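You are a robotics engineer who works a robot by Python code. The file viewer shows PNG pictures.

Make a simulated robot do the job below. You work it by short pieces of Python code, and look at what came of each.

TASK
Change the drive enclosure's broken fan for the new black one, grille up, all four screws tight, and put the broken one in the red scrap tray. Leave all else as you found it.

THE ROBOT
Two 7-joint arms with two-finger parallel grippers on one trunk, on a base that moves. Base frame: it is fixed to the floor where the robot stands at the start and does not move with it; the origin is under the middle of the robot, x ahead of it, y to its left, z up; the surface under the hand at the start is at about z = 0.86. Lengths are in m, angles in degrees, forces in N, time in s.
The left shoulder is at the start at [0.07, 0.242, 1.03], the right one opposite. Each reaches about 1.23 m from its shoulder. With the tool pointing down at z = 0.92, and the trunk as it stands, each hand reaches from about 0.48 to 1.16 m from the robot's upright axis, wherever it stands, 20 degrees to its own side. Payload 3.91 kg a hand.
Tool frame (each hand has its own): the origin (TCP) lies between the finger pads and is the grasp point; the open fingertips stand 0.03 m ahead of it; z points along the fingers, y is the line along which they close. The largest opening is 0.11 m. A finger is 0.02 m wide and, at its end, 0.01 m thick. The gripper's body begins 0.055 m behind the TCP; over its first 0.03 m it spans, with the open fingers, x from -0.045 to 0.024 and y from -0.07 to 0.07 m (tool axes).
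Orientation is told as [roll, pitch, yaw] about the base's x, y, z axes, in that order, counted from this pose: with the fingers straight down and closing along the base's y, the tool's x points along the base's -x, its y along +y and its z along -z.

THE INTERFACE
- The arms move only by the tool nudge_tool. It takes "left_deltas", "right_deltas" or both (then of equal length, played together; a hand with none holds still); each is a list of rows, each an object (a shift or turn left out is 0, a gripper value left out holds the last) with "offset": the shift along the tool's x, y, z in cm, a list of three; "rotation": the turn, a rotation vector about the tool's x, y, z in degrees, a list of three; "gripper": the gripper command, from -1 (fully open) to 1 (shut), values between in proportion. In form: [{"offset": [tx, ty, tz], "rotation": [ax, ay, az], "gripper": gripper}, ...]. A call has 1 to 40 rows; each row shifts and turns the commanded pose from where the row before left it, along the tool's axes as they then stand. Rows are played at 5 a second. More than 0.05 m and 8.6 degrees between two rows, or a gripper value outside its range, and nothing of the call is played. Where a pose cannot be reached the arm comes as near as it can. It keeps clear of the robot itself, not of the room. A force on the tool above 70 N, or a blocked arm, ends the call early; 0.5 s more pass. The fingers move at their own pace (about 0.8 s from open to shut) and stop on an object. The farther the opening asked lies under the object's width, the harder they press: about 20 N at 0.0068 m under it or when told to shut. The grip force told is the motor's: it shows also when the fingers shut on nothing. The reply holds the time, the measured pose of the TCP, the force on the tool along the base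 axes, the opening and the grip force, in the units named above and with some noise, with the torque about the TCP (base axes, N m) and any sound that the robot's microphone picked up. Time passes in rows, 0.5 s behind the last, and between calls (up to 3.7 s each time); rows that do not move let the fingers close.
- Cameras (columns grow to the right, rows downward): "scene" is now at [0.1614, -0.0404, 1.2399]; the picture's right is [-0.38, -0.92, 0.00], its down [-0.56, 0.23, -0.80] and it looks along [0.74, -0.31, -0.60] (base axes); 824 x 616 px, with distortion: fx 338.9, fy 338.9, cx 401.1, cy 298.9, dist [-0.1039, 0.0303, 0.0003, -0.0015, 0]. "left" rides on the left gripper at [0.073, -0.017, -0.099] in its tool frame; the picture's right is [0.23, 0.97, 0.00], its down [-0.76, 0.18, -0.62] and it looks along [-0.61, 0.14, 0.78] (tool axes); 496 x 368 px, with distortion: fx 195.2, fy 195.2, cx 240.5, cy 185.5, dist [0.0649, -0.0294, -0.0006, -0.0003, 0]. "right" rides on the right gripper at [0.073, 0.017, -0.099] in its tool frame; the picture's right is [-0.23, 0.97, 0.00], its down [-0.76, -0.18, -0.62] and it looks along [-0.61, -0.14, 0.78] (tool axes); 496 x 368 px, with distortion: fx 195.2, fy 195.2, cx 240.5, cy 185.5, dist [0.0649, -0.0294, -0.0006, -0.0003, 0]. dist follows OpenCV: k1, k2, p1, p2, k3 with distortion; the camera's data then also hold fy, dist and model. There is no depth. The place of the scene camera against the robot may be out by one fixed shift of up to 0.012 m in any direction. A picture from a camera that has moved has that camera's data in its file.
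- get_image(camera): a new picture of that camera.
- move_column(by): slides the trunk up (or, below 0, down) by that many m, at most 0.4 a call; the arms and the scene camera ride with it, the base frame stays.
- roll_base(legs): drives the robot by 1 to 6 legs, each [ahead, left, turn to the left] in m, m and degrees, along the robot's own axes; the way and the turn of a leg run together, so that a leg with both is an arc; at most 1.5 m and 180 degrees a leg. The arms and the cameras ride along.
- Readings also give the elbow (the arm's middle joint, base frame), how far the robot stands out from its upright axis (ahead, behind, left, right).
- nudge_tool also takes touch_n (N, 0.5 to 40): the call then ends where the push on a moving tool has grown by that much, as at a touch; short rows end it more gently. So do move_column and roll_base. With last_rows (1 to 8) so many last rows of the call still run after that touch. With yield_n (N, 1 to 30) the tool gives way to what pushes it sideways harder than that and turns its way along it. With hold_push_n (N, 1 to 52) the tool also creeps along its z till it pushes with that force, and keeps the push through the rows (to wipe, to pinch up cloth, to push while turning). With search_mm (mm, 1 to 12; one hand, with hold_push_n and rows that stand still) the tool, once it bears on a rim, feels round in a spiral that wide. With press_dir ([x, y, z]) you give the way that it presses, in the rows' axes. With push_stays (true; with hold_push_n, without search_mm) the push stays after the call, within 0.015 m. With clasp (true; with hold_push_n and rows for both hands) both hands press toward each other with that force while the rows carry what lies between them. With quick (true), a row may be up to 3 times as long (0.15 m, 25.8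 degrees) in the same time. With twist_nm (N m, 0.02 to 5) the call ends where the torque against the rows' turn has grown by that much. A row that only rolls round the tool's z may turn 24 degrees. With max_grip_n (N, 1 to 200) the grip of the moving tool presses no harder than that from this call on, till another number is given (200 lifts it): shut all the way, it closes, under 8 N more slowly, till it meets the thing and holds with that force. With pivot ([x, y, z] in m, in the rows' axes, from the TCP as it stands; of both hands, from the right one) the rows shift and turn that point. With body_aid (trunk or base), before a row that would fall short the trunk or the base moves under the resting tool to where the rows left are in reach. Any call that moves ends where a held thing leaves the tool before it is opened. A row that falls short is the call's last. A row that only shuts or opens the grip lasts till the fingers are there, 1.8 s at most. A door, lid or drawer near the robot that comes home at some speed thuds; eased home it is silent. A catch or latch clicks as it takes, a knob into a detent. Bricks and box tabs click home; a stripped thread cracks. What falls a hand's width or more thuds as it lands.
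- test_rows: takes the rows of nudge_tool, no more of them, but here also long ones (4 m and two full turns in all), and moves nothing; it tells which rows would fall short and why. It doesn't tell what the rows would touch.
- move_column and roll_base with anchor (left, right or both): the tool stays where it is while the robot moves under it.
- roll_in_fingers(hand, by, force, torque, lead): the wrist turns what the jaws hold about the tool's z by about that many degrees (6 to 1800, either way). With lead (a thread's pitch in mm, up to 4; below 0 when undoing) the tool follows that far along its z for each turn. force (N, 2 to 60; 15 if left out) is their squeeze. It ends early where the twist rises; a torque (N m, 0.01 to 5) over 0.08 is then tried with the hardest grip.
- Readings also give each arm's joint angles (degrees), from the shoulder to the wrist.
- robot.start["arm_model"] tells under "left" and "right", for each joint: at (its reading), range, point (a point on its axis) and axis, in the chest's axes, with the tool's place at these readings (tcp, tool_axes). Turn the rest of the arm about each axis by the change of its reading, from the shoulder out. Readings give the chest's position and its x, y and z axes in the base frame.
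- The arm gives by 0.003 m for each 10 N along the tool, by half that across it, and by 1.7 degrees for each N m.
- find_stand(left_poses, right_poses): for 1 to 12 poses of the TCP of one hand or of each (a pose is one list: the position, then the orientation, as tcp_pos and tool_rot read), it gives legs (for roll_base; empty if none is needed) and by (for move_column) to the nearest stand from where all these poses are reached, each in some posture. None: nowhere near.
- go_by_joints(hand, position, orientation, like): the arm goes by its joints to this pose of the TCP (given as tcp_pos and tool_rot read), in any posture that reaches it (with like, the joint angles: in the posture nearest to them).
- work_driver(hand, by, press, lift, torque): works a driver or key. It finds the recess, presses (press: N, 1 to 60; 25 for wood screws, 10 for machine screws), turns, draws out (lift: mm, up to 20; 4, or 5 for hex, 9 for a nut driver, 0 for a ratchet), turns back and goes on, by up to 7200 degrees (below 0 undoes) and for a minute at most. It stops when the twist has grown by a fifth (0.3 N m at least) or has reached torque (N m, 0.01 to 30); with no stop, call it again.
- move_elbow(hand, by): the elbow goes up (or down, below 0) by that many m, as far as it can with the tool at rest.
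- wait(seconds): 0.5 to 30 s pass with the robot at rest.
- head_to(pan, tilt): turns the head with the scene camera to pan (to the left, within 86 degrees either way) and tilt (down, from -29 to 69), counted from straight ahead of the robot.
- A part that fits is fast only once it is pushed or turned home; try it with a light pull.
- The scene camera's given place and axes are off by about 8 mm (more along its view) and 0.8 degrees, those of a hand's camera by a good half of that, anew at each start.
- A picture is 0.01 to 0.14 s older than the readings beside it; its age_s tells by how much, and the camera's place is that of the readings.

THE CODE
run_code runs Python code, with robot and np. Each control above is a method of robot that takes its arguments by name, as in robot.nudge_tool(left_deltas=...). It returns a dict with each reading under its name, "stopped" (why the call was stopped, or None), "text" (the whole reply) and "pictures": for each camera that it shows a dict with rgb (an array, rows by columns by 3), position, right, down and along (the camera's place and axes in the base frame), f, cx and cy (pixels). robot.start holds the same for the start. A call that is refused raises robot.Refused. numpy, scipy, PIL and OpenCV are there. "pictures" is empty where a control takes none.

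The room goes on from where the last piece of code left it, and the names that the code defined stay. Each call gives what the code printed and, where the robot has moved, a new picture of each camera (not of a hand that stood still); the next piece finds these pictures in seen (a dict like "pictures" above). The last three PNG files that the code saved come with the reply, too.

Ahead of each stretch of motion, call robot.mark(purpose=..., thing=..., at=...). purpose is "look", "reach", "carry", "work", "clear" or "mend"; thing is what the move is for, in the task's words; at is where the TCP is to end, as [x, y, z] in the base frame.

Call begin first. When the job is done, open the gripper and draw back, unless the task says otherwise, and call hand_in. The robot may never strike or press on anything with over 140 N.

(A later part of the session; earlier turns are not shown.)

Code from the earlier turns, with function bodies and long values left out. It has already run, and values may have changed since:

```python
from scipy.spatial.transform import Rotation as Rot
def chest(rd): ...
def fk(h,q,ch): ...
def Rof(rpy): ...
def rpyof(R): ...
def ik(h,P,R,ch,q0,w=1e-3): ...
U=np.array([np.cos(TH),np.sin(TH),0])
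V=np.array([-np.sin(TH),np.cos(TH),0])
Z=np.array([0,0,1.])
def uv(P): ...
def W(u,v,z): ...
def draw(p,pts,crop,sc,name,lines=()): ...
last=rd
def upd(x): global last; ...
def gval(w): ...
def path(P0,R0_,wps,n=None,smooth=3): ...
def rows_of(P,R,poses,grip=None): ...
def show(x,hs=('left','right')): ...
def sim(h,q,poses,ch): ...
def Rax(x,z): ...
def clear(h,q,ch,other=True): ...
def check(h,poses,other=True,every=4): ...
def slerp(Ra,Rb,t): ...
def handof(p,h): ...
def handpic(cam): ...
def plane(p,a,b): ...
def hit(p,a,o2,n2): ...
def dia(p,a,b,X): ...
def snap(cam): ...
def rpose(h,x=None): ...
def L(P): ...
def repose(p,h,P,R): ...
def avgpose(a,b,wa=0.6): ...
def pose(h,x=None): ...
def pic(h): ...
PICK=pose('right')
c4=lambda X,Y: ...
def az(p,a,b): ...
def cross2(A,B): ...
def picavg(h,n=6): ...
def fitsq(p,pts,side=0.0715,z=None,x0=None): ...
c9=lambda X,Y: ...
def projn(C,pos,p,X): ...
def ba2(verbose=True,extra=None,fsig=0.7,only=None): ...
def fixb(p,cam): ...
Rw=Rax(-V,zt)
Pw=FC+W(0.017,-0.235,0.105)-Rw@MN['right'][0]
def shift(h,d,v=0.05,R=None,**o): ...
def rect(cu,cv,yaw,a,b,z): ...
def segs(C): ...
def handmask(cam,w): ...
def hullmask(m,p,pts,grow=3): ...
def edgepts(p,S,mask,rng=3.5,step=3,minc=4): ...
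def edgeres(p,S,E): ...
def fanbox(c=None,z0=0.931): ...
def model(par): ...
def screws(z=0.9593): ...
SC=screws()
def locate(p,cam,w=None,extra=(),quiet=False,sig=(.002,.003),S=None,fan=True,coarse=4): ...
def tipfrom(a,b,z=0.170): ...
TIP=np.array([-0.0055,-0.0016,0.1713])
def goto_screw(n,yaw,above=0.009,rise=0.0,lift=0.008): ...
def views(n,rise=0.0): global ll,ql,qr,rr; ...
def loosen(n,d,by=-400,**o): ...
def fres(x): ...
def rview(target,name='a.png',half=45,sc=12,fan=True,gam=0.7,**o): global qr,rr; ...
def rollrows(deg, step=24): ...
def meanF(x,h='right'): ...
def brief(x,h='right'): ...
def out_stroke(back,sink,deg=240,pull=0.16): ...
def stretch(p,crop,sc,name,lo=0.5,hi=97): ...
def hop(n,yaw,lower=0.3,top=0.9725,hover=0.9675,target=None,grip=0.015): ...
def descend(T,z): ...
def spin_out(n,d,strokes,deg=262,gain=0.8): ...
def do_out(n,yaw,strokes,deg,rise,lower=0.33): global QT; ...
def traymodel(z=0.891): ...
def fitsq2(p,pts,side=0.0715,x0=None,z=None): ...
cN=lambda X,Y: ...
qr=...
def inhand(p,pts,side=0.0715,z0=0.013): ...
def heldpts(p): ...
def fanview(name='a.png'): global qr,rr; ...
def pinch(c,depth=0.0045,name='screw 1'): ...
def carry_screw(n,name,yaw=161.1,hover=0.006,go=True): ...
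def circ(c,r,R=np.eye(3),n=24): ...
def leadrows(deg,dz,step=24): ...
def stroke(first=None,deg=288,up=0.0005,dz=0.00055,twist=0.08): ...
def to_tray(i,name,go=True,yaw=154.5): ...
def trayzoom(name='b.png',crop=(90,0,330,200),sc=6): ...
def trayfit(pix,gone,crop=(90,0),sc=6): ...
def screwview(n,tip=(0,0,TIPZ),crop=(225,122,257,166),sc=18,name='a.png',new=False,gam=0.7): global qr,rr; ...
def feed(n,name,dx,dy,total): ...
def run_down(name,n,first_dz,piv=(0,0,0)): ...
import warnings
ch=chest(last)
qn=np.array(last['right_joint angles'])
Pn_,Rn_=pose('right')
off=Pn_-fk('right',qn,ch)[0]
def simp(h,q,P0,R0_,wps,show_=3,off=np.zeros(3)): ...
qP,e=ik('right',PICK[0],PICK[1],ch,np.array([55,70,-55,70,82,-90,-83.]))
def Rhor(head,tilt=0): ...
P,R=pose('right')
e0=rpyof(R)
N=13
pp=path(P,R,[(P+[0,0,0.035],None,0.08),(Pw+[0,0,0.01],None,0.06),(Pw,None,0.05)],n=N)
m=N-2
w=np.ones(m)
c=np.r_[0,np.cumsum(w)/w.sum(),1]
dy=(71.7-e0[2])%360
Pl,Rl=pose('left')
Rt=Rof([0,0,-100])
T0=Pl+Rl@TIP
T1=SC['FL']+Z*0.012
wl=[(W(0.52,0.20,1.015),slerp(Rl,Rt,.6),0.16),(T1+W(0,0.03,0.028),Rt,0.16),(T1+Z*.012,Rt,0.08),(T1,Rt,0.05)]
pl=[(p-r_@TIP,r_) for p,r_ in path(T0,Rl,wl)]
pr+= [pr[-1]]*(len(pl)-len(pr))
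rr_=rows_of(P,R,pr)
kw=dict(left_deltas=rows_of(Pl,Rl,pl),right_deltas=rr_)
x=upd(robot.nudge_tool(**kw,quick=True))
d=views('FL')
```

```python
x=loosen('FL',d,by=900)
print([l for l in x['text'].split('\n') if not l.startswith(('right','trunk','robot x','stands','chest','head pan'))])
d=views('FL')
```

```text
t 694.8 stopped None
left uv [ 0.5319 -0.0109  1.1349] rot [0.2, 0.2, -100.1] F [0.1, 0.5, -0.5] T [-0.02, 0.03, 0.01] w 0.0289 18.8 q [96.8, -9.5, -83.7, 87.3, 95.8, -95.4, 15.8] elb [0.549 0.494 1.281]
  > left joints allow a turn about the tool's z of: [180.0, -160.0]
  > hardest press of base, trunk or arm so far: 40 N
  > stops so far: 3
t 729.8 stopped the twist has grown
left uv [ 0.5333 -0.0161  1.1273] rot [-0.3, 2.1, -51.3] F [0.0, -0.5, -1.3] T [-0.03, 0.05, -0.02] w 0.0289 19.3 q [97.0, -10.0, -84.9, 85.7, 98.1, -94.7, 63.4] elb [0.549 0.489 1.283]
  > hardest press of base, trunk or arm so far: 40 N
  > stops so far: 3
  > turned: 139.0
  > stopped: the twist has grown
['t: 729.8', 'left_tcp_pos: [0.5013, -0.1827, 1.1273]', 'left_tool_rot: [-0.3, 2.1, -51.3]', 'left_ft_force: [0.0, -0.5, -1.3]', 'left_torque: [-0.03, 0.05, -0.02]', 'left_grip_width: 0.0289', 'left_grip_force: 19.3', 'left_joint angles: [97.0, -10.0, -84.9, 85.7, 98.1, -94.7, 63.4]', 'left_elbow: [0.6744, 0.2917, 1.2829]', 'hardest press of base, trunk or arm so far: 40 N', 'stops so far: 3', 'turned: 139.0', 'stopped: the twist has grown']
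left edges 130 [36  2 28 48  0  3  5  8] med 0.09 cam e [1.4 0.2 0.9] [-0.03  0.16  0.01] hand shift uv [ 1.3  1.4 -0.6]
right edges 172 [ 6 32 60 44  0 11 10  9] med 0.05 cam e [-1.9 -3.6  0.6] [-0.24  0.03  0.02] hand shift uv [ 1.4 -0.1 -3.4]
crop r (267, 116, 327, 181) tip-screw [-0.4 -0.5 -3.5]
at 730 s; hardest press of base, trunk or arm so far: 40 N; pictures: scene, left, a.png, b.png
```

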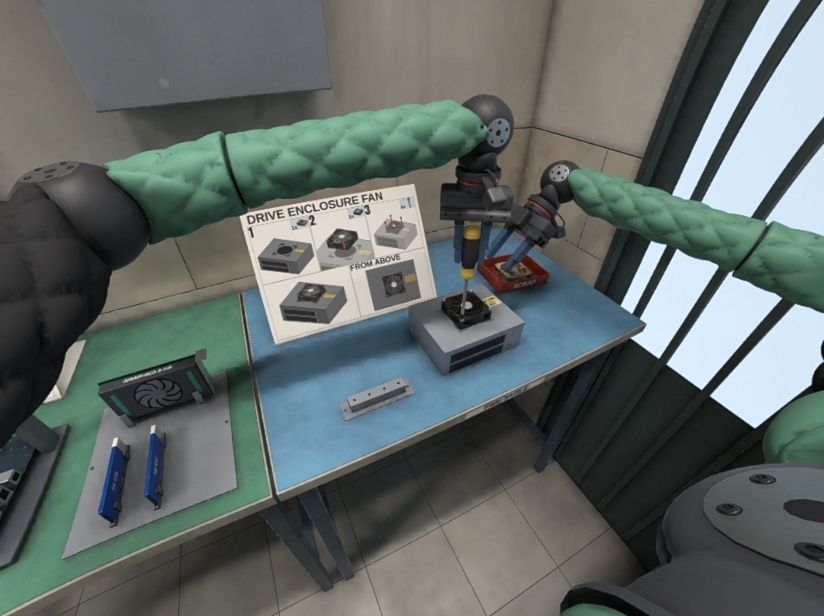

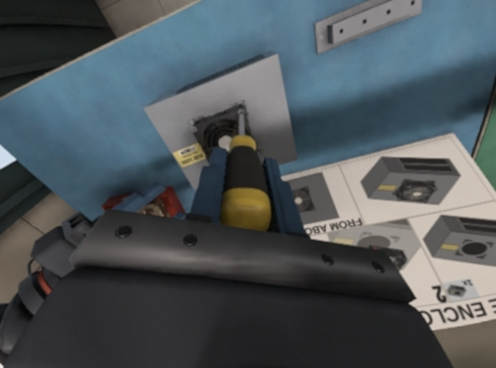

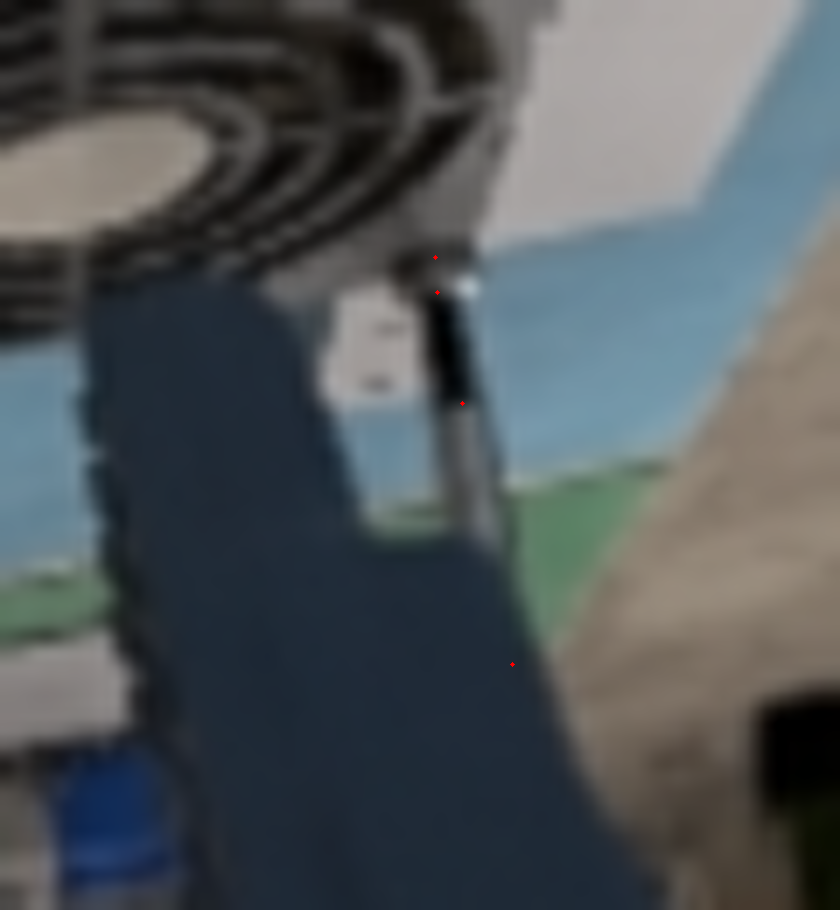

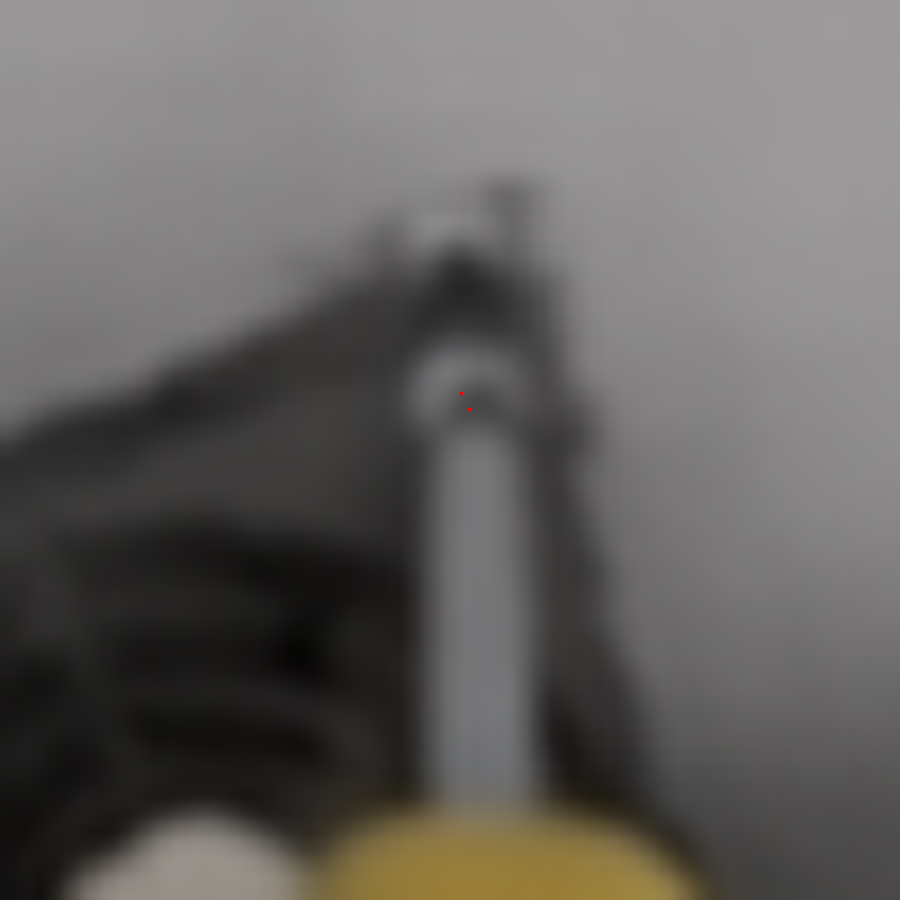

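```python
P,R=rpose('left');axl=R.T@(-Z)
robot.mark(purpose='work',thing='screw FL (snug check)',at=L(P))
rows=[{},{},{},{}]+[{'rotation':[float(a) for a in axl*1.5]} for i in range(14)]+[{},{}]
x=upd(robot.nudge_tool(left_deltas=rows,pivot=[float(a) for a in TIP],hold_push_n=10,twist_nm=0.35));brief(x,'left')
P2,R2=rpose('left');print('turned',np.degrees(Rot.from_matrix(R.T@R2).as_rotvec()).round(1),'dz',(P2-P).round(4))
F=np.array(x['left_ft_force']);Tq=np.array(x['left_torque']);print('torque about tip',(Tq-np.cross(R2@TIP,F)).round(3))
```

```text
734.7 stopped in row 15 (left hand): the torque grew by the amount asked; the commanded pose is now the measured one uv [ 0.534  -0.0151  1.1284] [-0.2, 1.5, -63.5] F [ 1.  -1.6 -1.2] T [-0.12, 0.03, -0.02] w 0.0289 19.3 q7 51.7 elb [0.55 0.49 1.28] ['stopped in row 15 (left hand): the torque grew by the amount asked; the commanded pose is now the measured one']
turned [-0.5 -0.5 12.2] dz [0.001  0.0007 0.0011]
torque about tip [ 0.152  0.203 -0.024]
at 735 s; hardest press of base, trunk or arm so far: 40 N; pictures: scene, left
```

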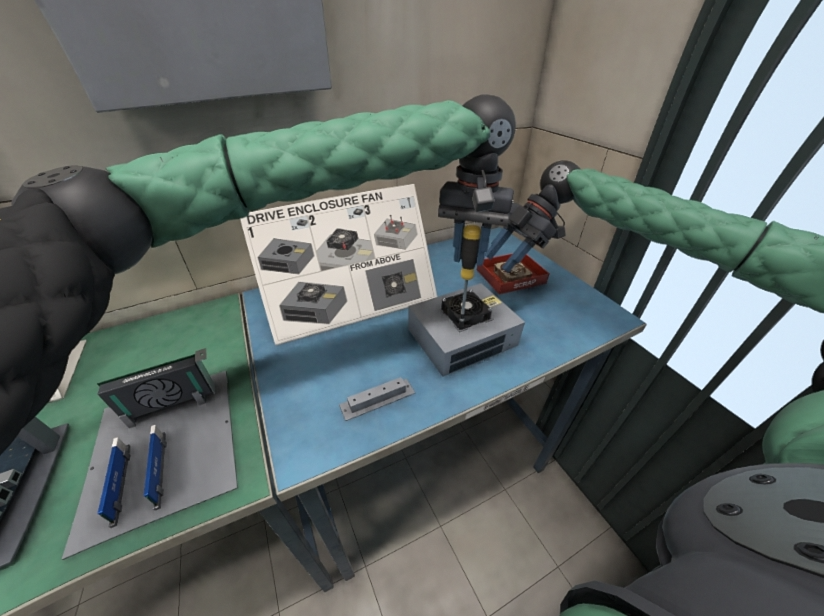

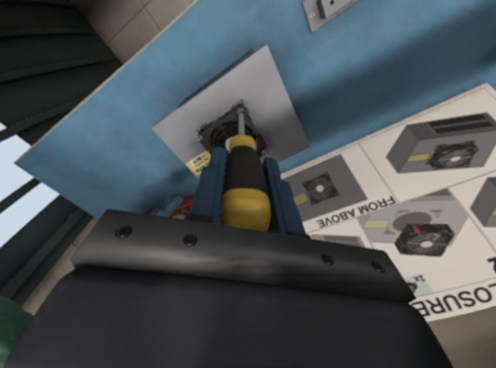

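```python
x=goto_screw('BR',-80,above=0.008,lift=0.014)
d=views('BR')
```

```text
left edges 115 [37  7 18 47  0  0  3  3] med 0.07 cam e [ 0.3 -0.5  0.5] [-0.01  0.37  0.11] hand shift uv [ 0.5  1.  -0.7]
t 736.6 stopped None
left uv [ 0.6021 -0.0833  1.1392] rot [-0.3, 0.5, -80.4] F [-0.8, 0.0, -0.8] T [0.0, 0.02, 0.01] w 0.0289 19.3 q [97.6, -17.9, -84.2, 67.9, 95.3, -95.8, 24.3] elb [0.524 0.421 1.286]
  > left joints allow a turn about the tool's z of: [190.0, -150.0]
  > hardest press of base, trunk or arm so far: 40 N
  > stops so far: 3
left edges 124 [16 26 32 31  0  4  6  9] med 0.09 cam e [ 2.  -0.3  1. ] [0.02 0.08 0.01] hand shift uv [ 1.9  1.1 -1. ]
right edges 169 [ 6 32 60 44  0 11  7  9] med 0.06 cam e [-1.9 -3.7  0.5] [-0.28 -0.    0.05] hand shift uv [ 1.4 -0.2 -3.4]
crop r (210, 104, 270, 169) tip-screw [-0.2  0.6  7.3]
at 737 s; hardest press of base, trunk or arm so far: 40 N; pictures: scene, left, a.png, b.png
```

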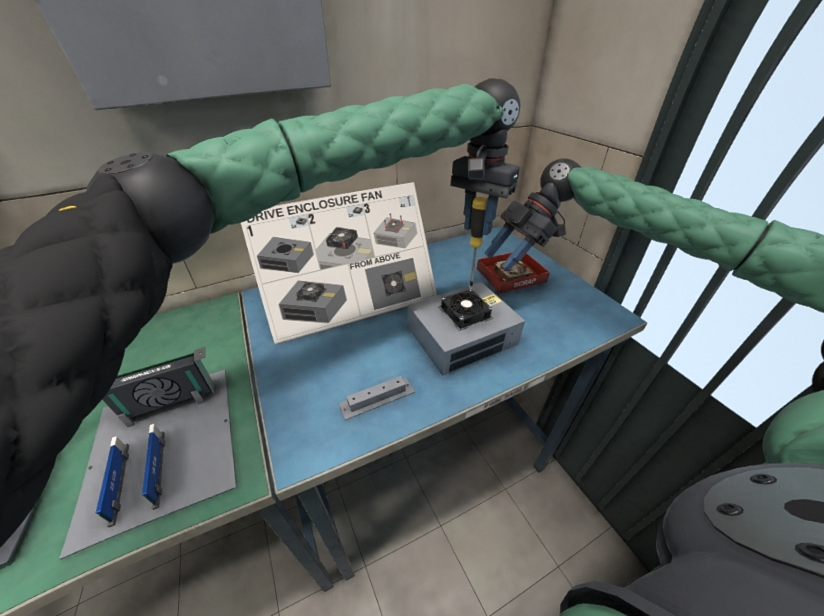

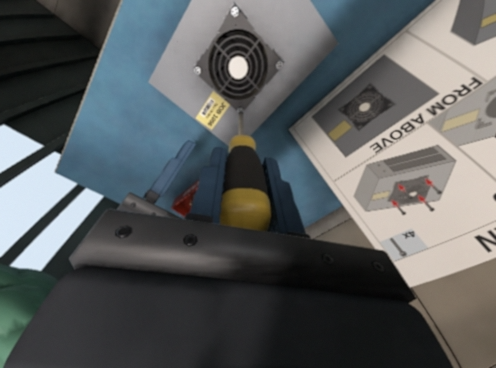

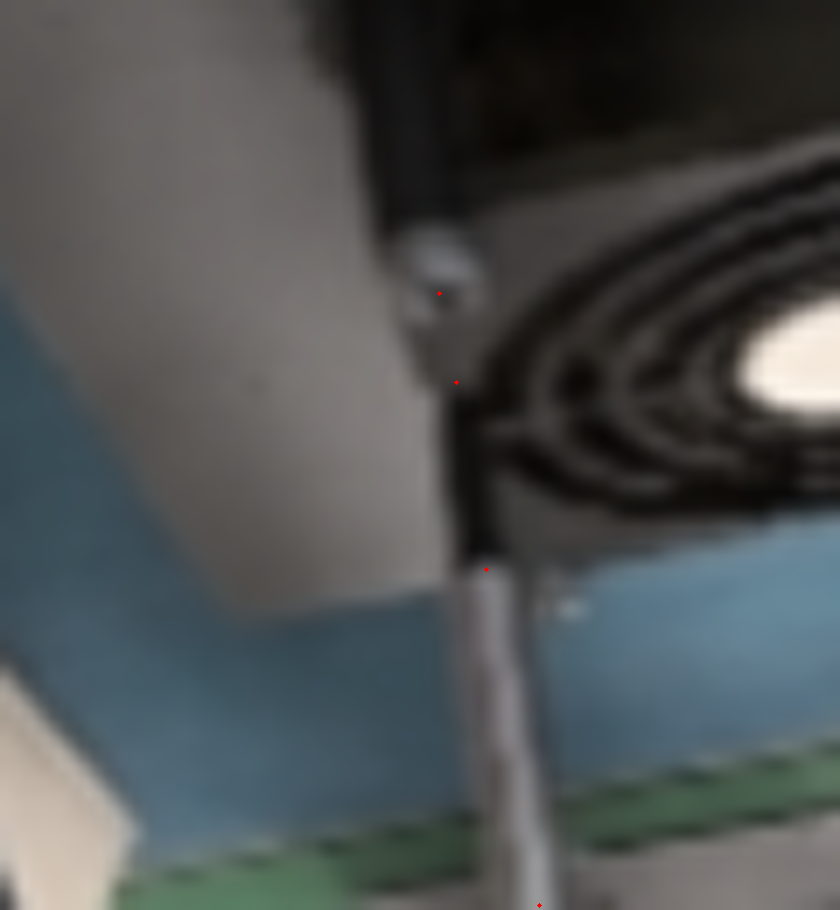

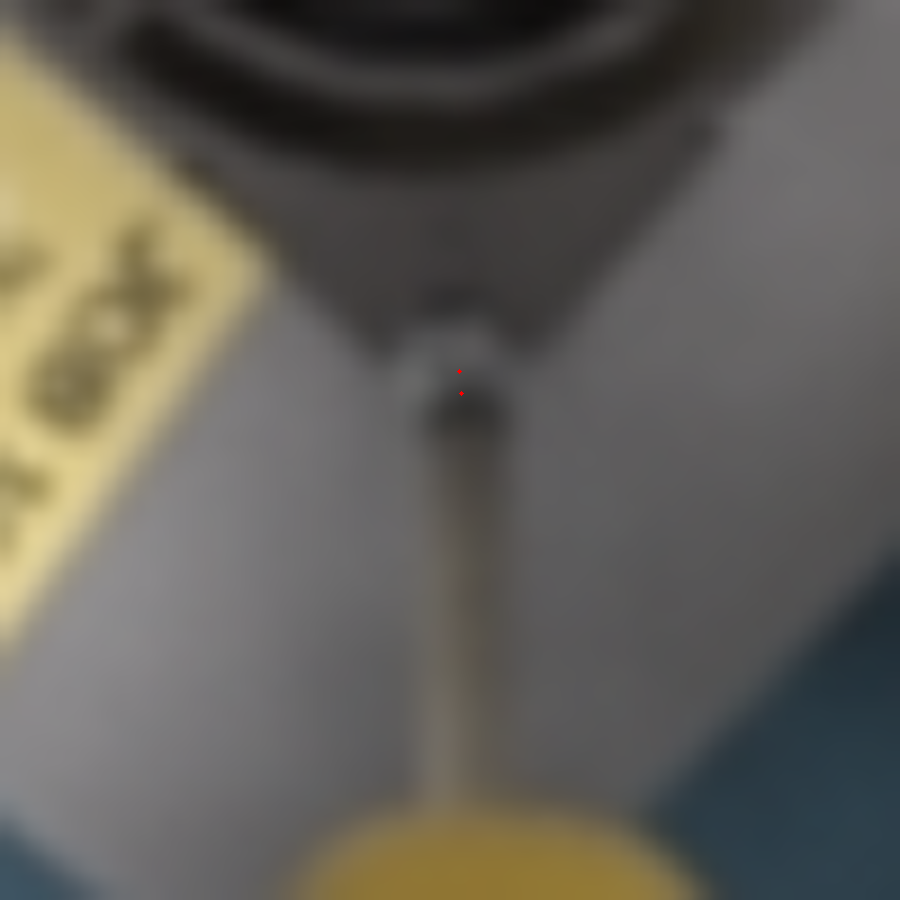

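```python
def tighten(n,d,by=900):
    if np.linalg.norm(d[:2])>0.0012 or not .004<d[2]<.009: return loosen(n,d,by=by)
    robot.mark(purpose='work',thing='screw '+n+' (tighten)',at=L(rpose('left')[0]-d-Z*.003))
    x=upd(robot.work_driver(hand='left',by=by,press=10,lift=4));show(x,('left',));return x
x=tighten('BR',d)
d=views('BR')
```

```text
t 768.5 stopped the twist has grown
left uv [ 0.603  -0.0856  1.1292] rot [0.1, 1.6, -46.9] F [-0.7, 0.9, -1.0] T [-0.03, -0.01, 0.0] w 0.0289 19.0 q [93.9, -19.0, -80.9, 66.5, 91.2, -99.2, 57.4] elb [0.526 0.408 1.252]
  > hardest press of base, trunk or arm so far: 40 N
  > stops so far: 3
  > turned: 158.0
  > stopped: the twist has grown
left edges 135 [39 21 45 10  0  7  5  8] med 0.11 cam e [ 0.6 -0.5  1.5] [-0.06 -0.01 -0.02] hand shift uv [ 0.8  0.4 -1.4]
right edges 170 [ 6 32 60 44  0 11  8  9] med 0.05 cam e [-2.1 -3.8  0.5] [-0.26  0.07  0.07] hand shift uv [ 1.4 -0.2 -3.5]
crop r (211, 104, 271, 169) tip-screw [-0.2 -0.2 -3.2]
at 768 s; hardest press of base, trunk or arm so far: 40 N; pictures: scene, left, a.png, b.png
```

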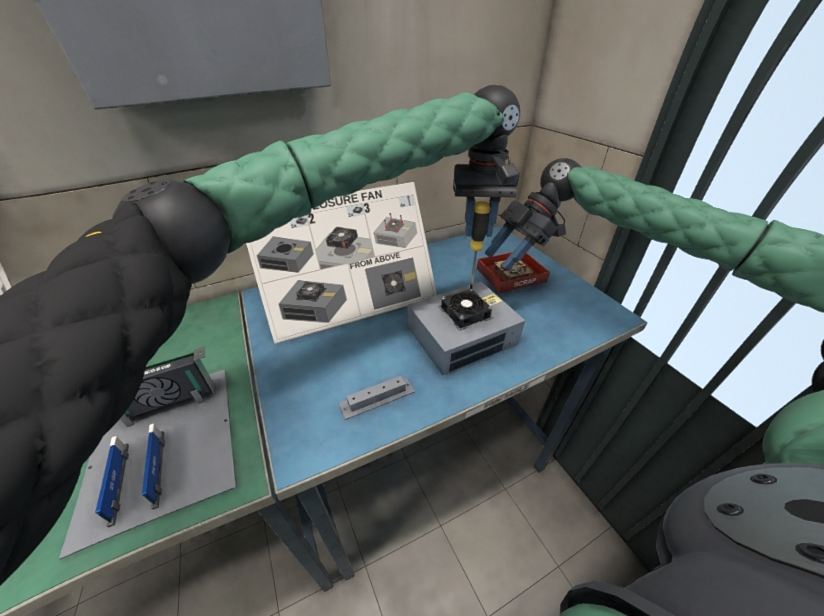

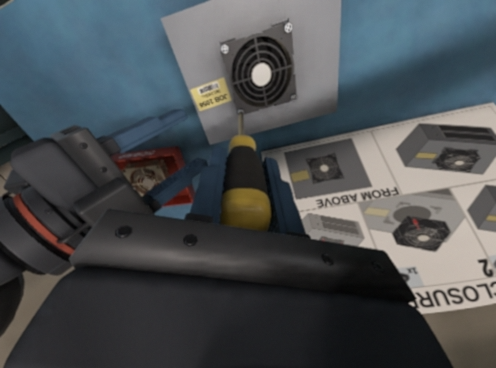

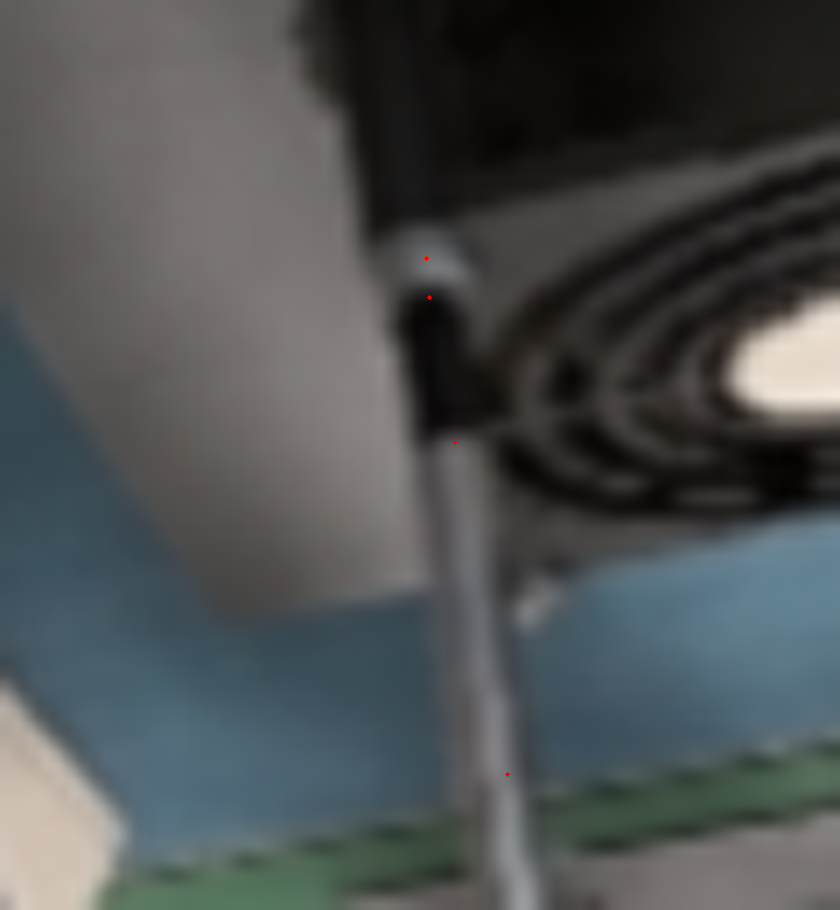

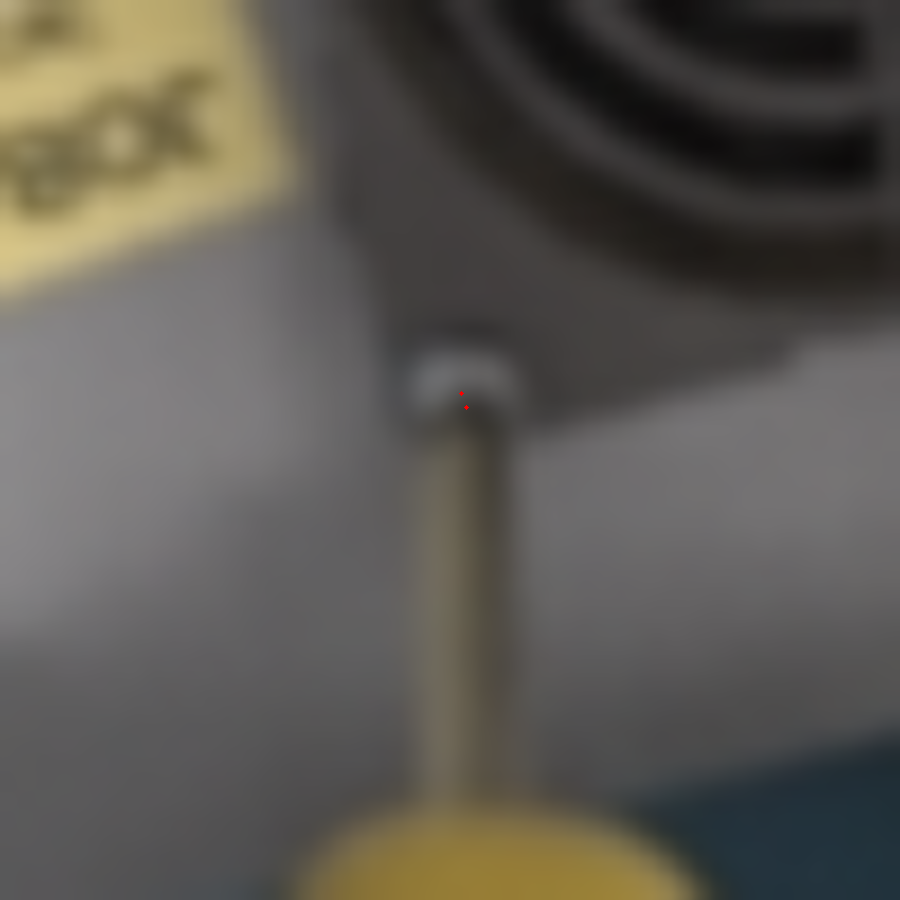

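```python
x=goto_screw('FR',-80,above=0.008,lift=0.014)
d=views('FR')
```

```text
left edges 137 [40 21 45 10  0  7  5  9] med 0.11 cam e [ 0.6 -0.6  1.5] [-0.08 -0.01 -0.04] hand shift uv [ 0.7  0.4 -1.4]
t 770.3 stopped None
left uv [ 0.5311 -0.0819  1.1388] rot [0.1, 0.0, -79.9] F [-0.2, 0.4, -1.1] T [0.0, 0.02, 0.02] w 0.0289 19.5 q [97.2, -17.3, -82.8, 76.9, 95.1, -96.2, 33.3] elb [0.529 0.423 1.278]
  > left joints allow a turn about the tool's z of: [200.0, -140.0]
  > hardest press of base, trunk or arm so far: 40 N
  > stops so far: 3
left edges 131 [34 36 11 50  0  0  0  0] med 0.06 cam e [ 0.2 -0.1  0.3] [-0.07  0.27  0.06] hand shift uv [ 0.7  0.3 -0.1]
right edges 172 [ 6 32 60 44  0 11 10  9] med 0.06 cam e [-2.2 -3.4  0.7] [-0.21  0.09  0.07] hand shift uv [ 1.5 -0.1 -3.3]
crop r (276, 89, 336, 154) tip-screw [ 1.2 -0.2  8.4]
at 770 s; hardest press of base, trunk or arm so far: 40 N; pictures: scene, left, a.png, b.png
```

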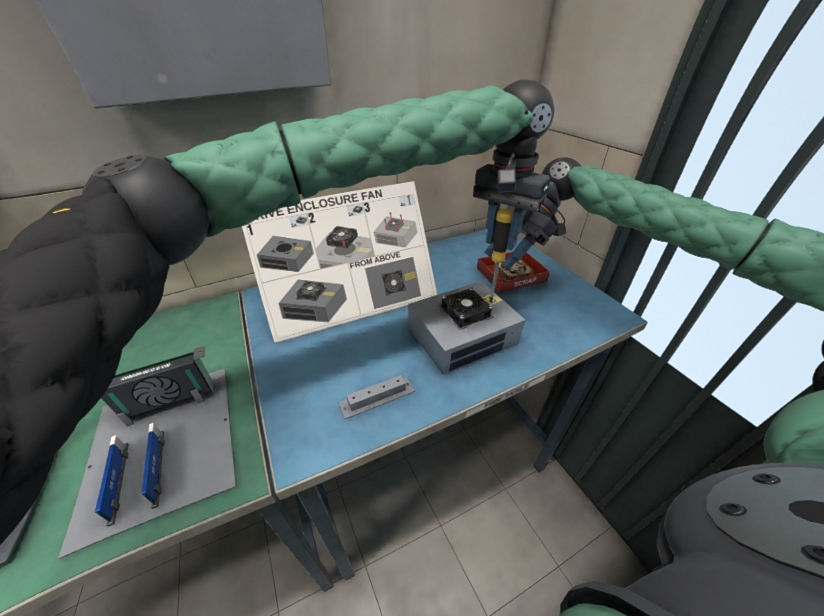

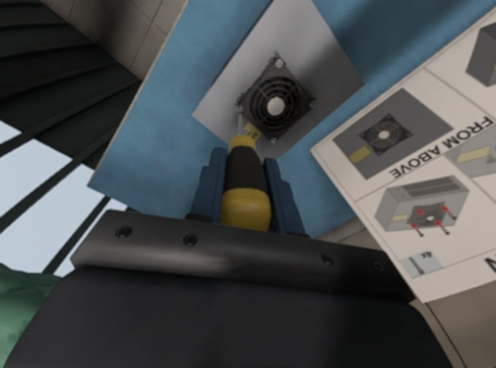

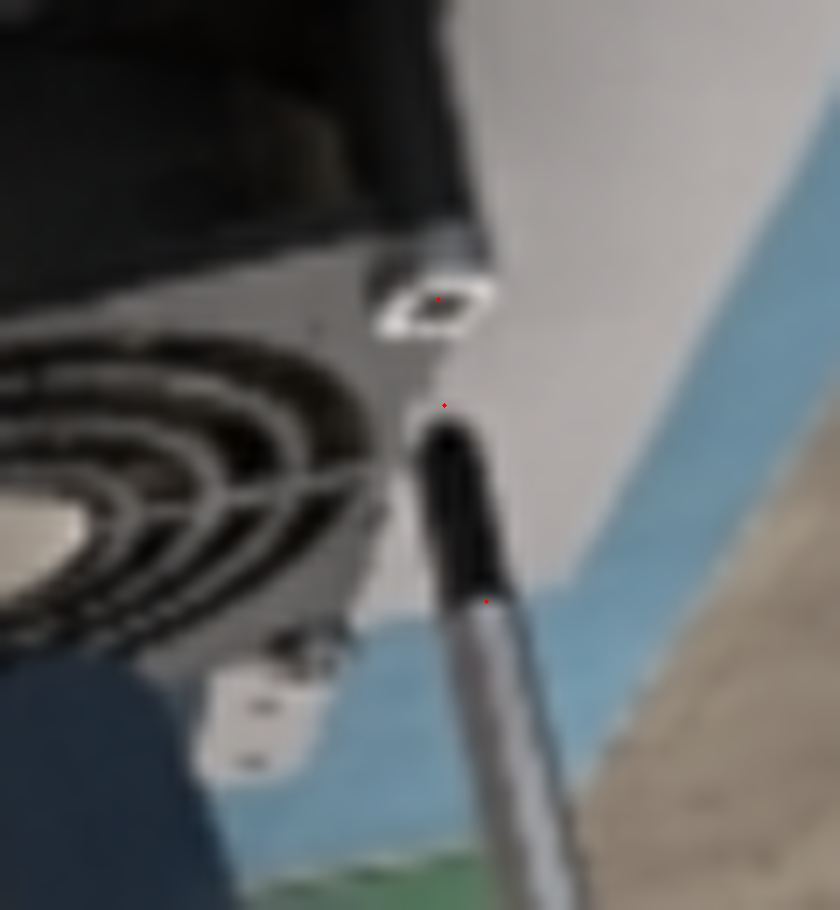

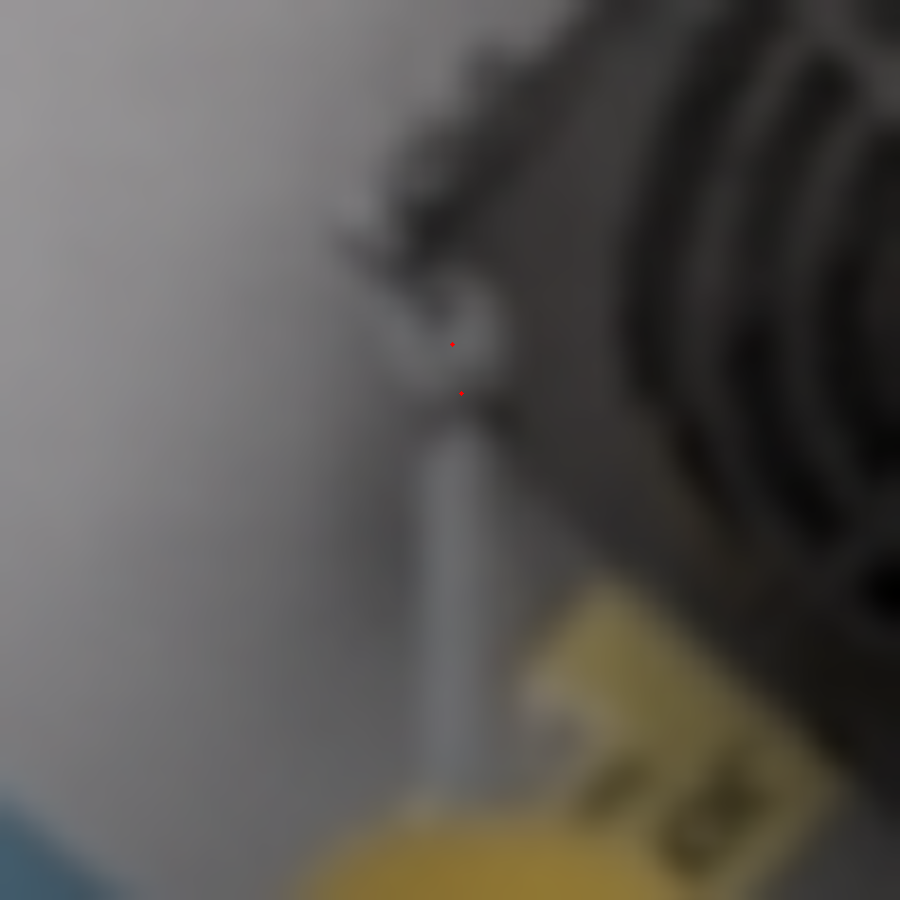

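```python
x=tighten('FR',d)
d=views('FR')
```

```text
t 771.0 stopped None
left uv [ 0.5296 -0.0811  1.1365] rot [0.1, 0.0, -79.9] F [-0.4, 0.7, -0.5] T [0.01, 0.01, 0.01] w 0.0289 19.3 q [97.0, -17.2, -82.9, 77.2, 94.9, -96.0, 33.6] elb [0.527 0.422 1.278]
  > left joints allow a turn about the tool's z of: [200.0, -140.0]
  > hardest press of base, trunk or arm so far: 40 N
  > stops so far: 3
t 800.9 stopped the twist has grown
left uv [ 0.5333 -0.0852  1.1287] rot [-0.2, 1.9, -31.9] F [-0.7, -0.5, -0.3] T [-0.04, 0.03, -0.01] w 0.0289 18.8 q [97.8, -17.5, -84.2, 75.6, 97.7, -94.8, 80.4] elb [0.524 0.422 1.281]
  > hardest press of base, trunk or arm so far: 40 N
  > stops so far: 3
  > turned: 140.0
  > stopped: the twist has grown
left edges 129 [35  6 25 50  0  1  5  7] med 0.11 cam e [ 1.2 -0.7  0.5] [-0.15  0.06 -0.  ] hand shift uv [-0.   1.4 -0.6]
right edges 172 [ 6 32 60 44  0 11 10  9] med 0.05 cam e [-1.5 -4.5  0.1] [-0.2   0.15  0.08] hand shift uv [ 0.5 -0.7 -4.2]
crop r (276, 90, 336, 155) tip-screw [ 0.6 -0.3 -3.1]
at 801 s; hardest press of base, trunk or arm so far: 40 N; pictures: scene, left, a.png, b.png
```

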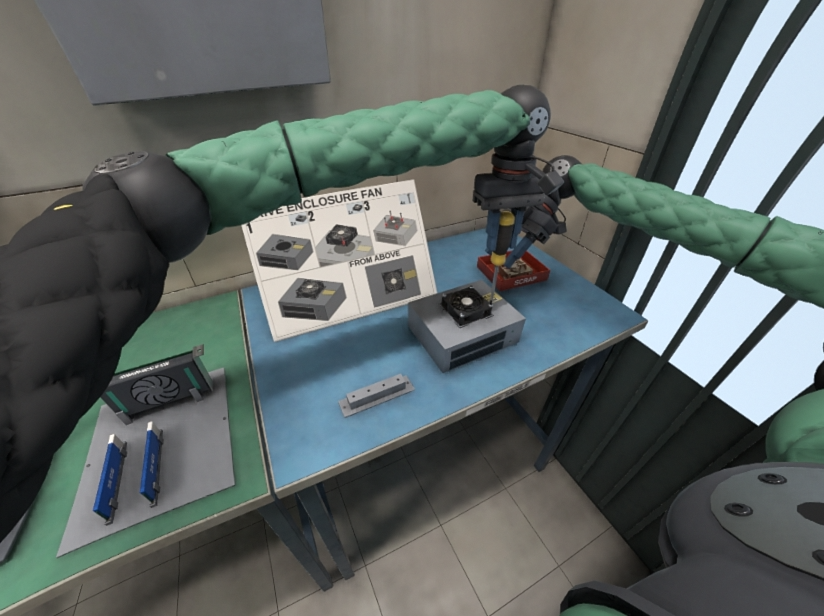

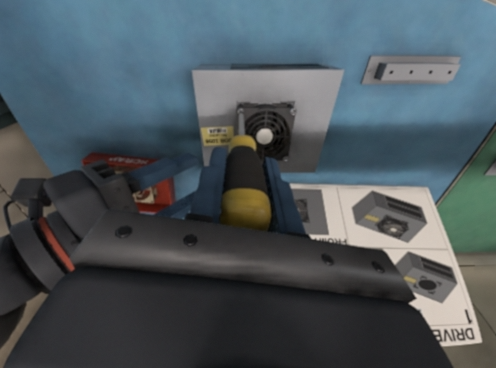

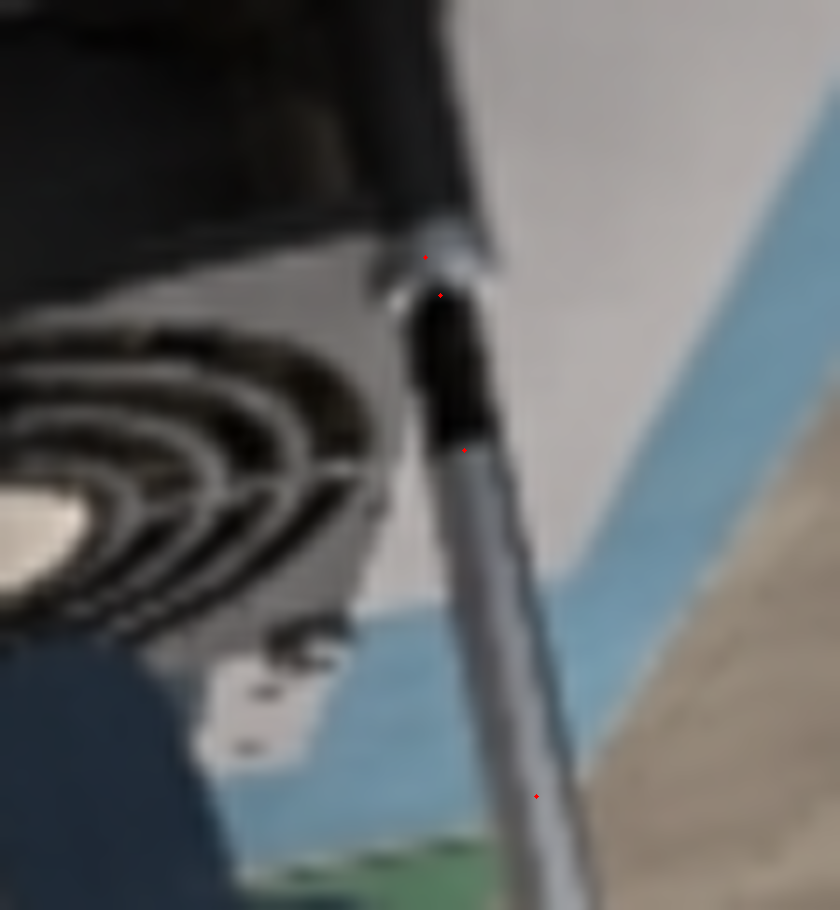

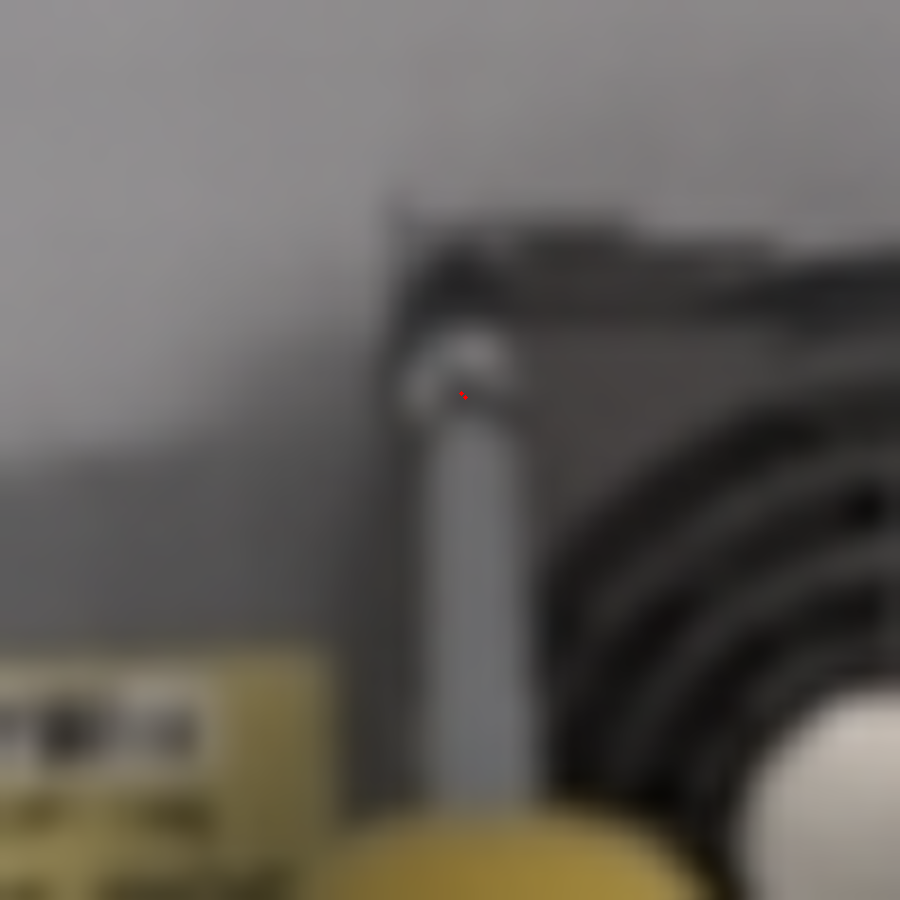

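```python
x=goto_screw('BL',-80,above=0.007,lift=0.014)
d=views('BL')
```

```text
left edges 129 [35  6 25 50  0  1  5  7] med 0.11 cam e [ 1.2 -0.8  0.5] [-0.16  0.06 -0.  ] hand shift uv [-0.   1.4 -0.6]
t 802.9 stopped None
left uv [ 0.6025 -0.0117  1.1373] rot [0.1, -0.3, -80.3] F [-0.3, -0.4, -1.2] T [-0.04, 0.01, -0.02] w 0.0289 19.4 q [96.6, -9.7, -83.2, 79.0, 94.7, -96.3, 27.4] elb [0.549 0.491 1.274]
  > left joints allow a turn about the tool's z of: [190.0, -160.0]
  > hardest press of base, trunk or arm so far: 40 N
  > stops so far: 3
left edges 133 [40  5 26 47  0  3  6  6] med 0.06 cam e [-0.6 -0.5  0.2] [0.09 0.42 0.03] hand shift uv [-0.   0.6 -0.6]
right edges 170 [ 6 32 60 44  0 11  7 10] med 0.05 cam e [-1.9 -3.3  0.6] [-0.21  0.12  0.09] hand shift uv [ 1.2 -0.1 -3.1]
crop r (218, 126, 278, 191) tip-screw [ 0.3 -0.8  6.4]
at 803 s; hardest press of base, trunk or arm so far: 40 N; pictures: scene, left, a.png, b.png
```

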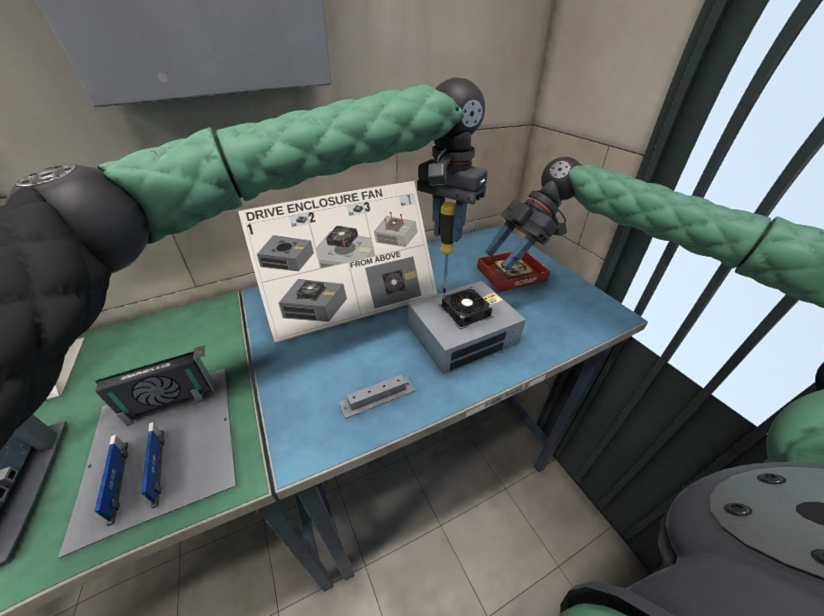

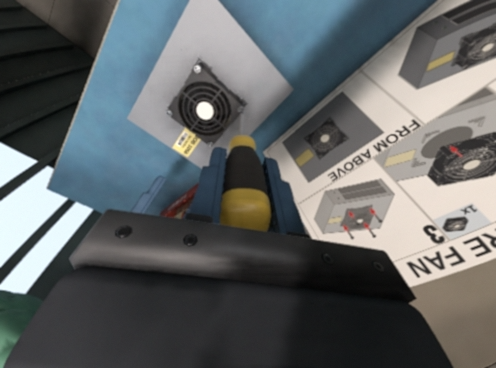

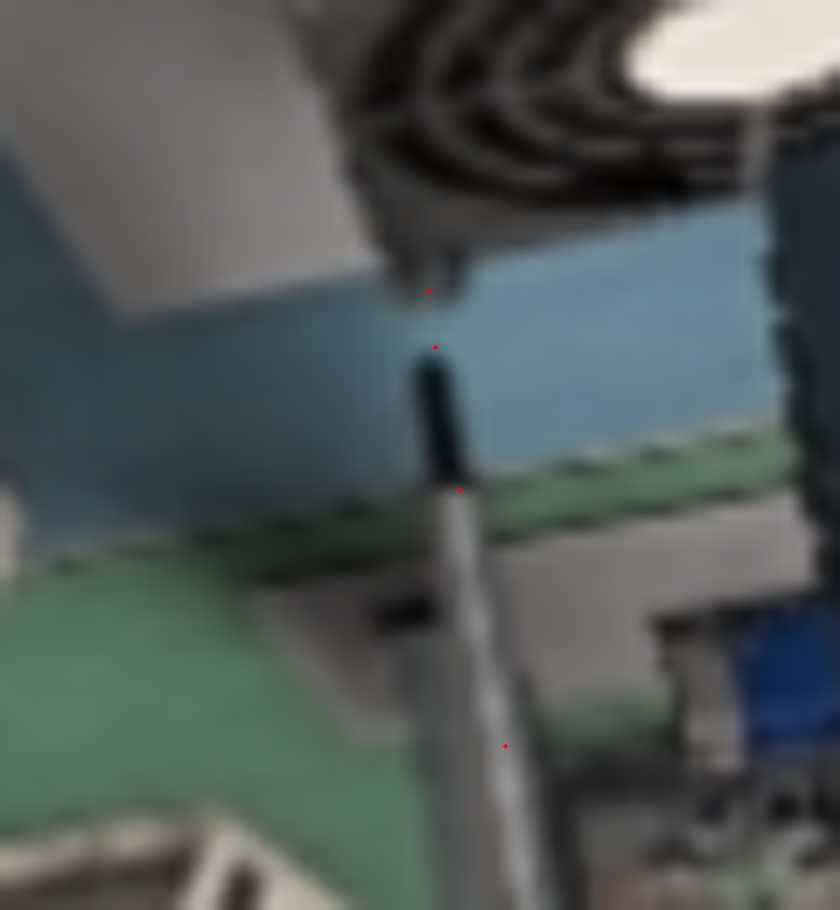

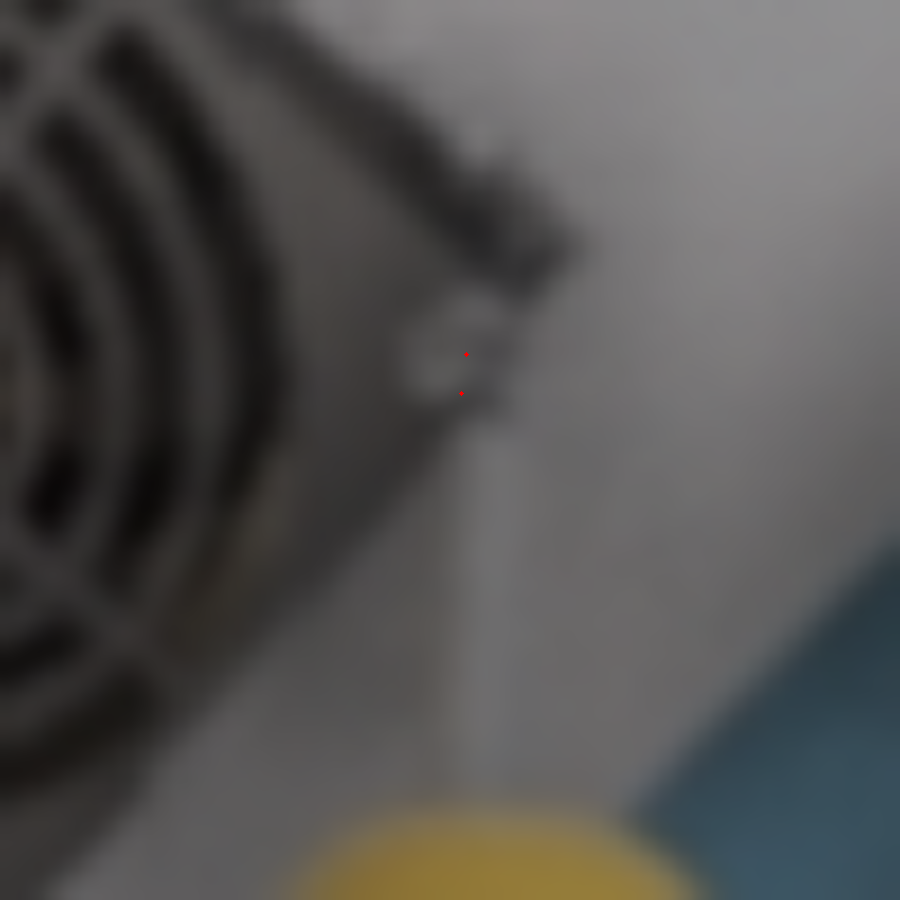

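```python
x=tighten('BL',d)
d=views('BL')
q=dict(qr);q['rgb']=(255*(q['rgb']/255.)**.7).astype(np.uint8)
draw(q,list(SC.values()),(220,70,330,160),11,'c.png')
```

```text
t 848.9 stopped the twist has grown
left uv [ 0.6065 -0.0164  1.1282] rot [-0.5, 1.3, -106.0] F [-0.6, 0.0, 0.0] T [0.08, 0.09, 0.01] w 0.0289 19.1 q [93.0, -10.9, -81.1, 77.6, 91.1, -99.6, 1.3] elb [0.551 0.482 1.252]
  > hardest press of base, trunk or arm so far: 40 N
  > stops so far: 3
  > turned: 402.0
  > stopped: the twist has grown
left edges 112 [45  8 11 48  0  0  0  0] med 0.06 cam e [ 0.8 -0.4  0.4] [ 0.1   0.19 -0.01] hand shift uv [ 1.1  0.6 -0.7]
right edges 169 [ 6 32 60 44  0 11  7  9] med 0.05 cam e [-2. -4.  0.] [-0.2   0.13  0.11] hand shift uv [ 1.1 -0.8 -3.7]
crop r (218, 126, 278, 191) tip-screw [-0.4 -1.1 -3.4]
at 849 s; hardest press of base, trunk or arm so far: 40 N; pictures: scene, left, a.png, b.png, c.png
```

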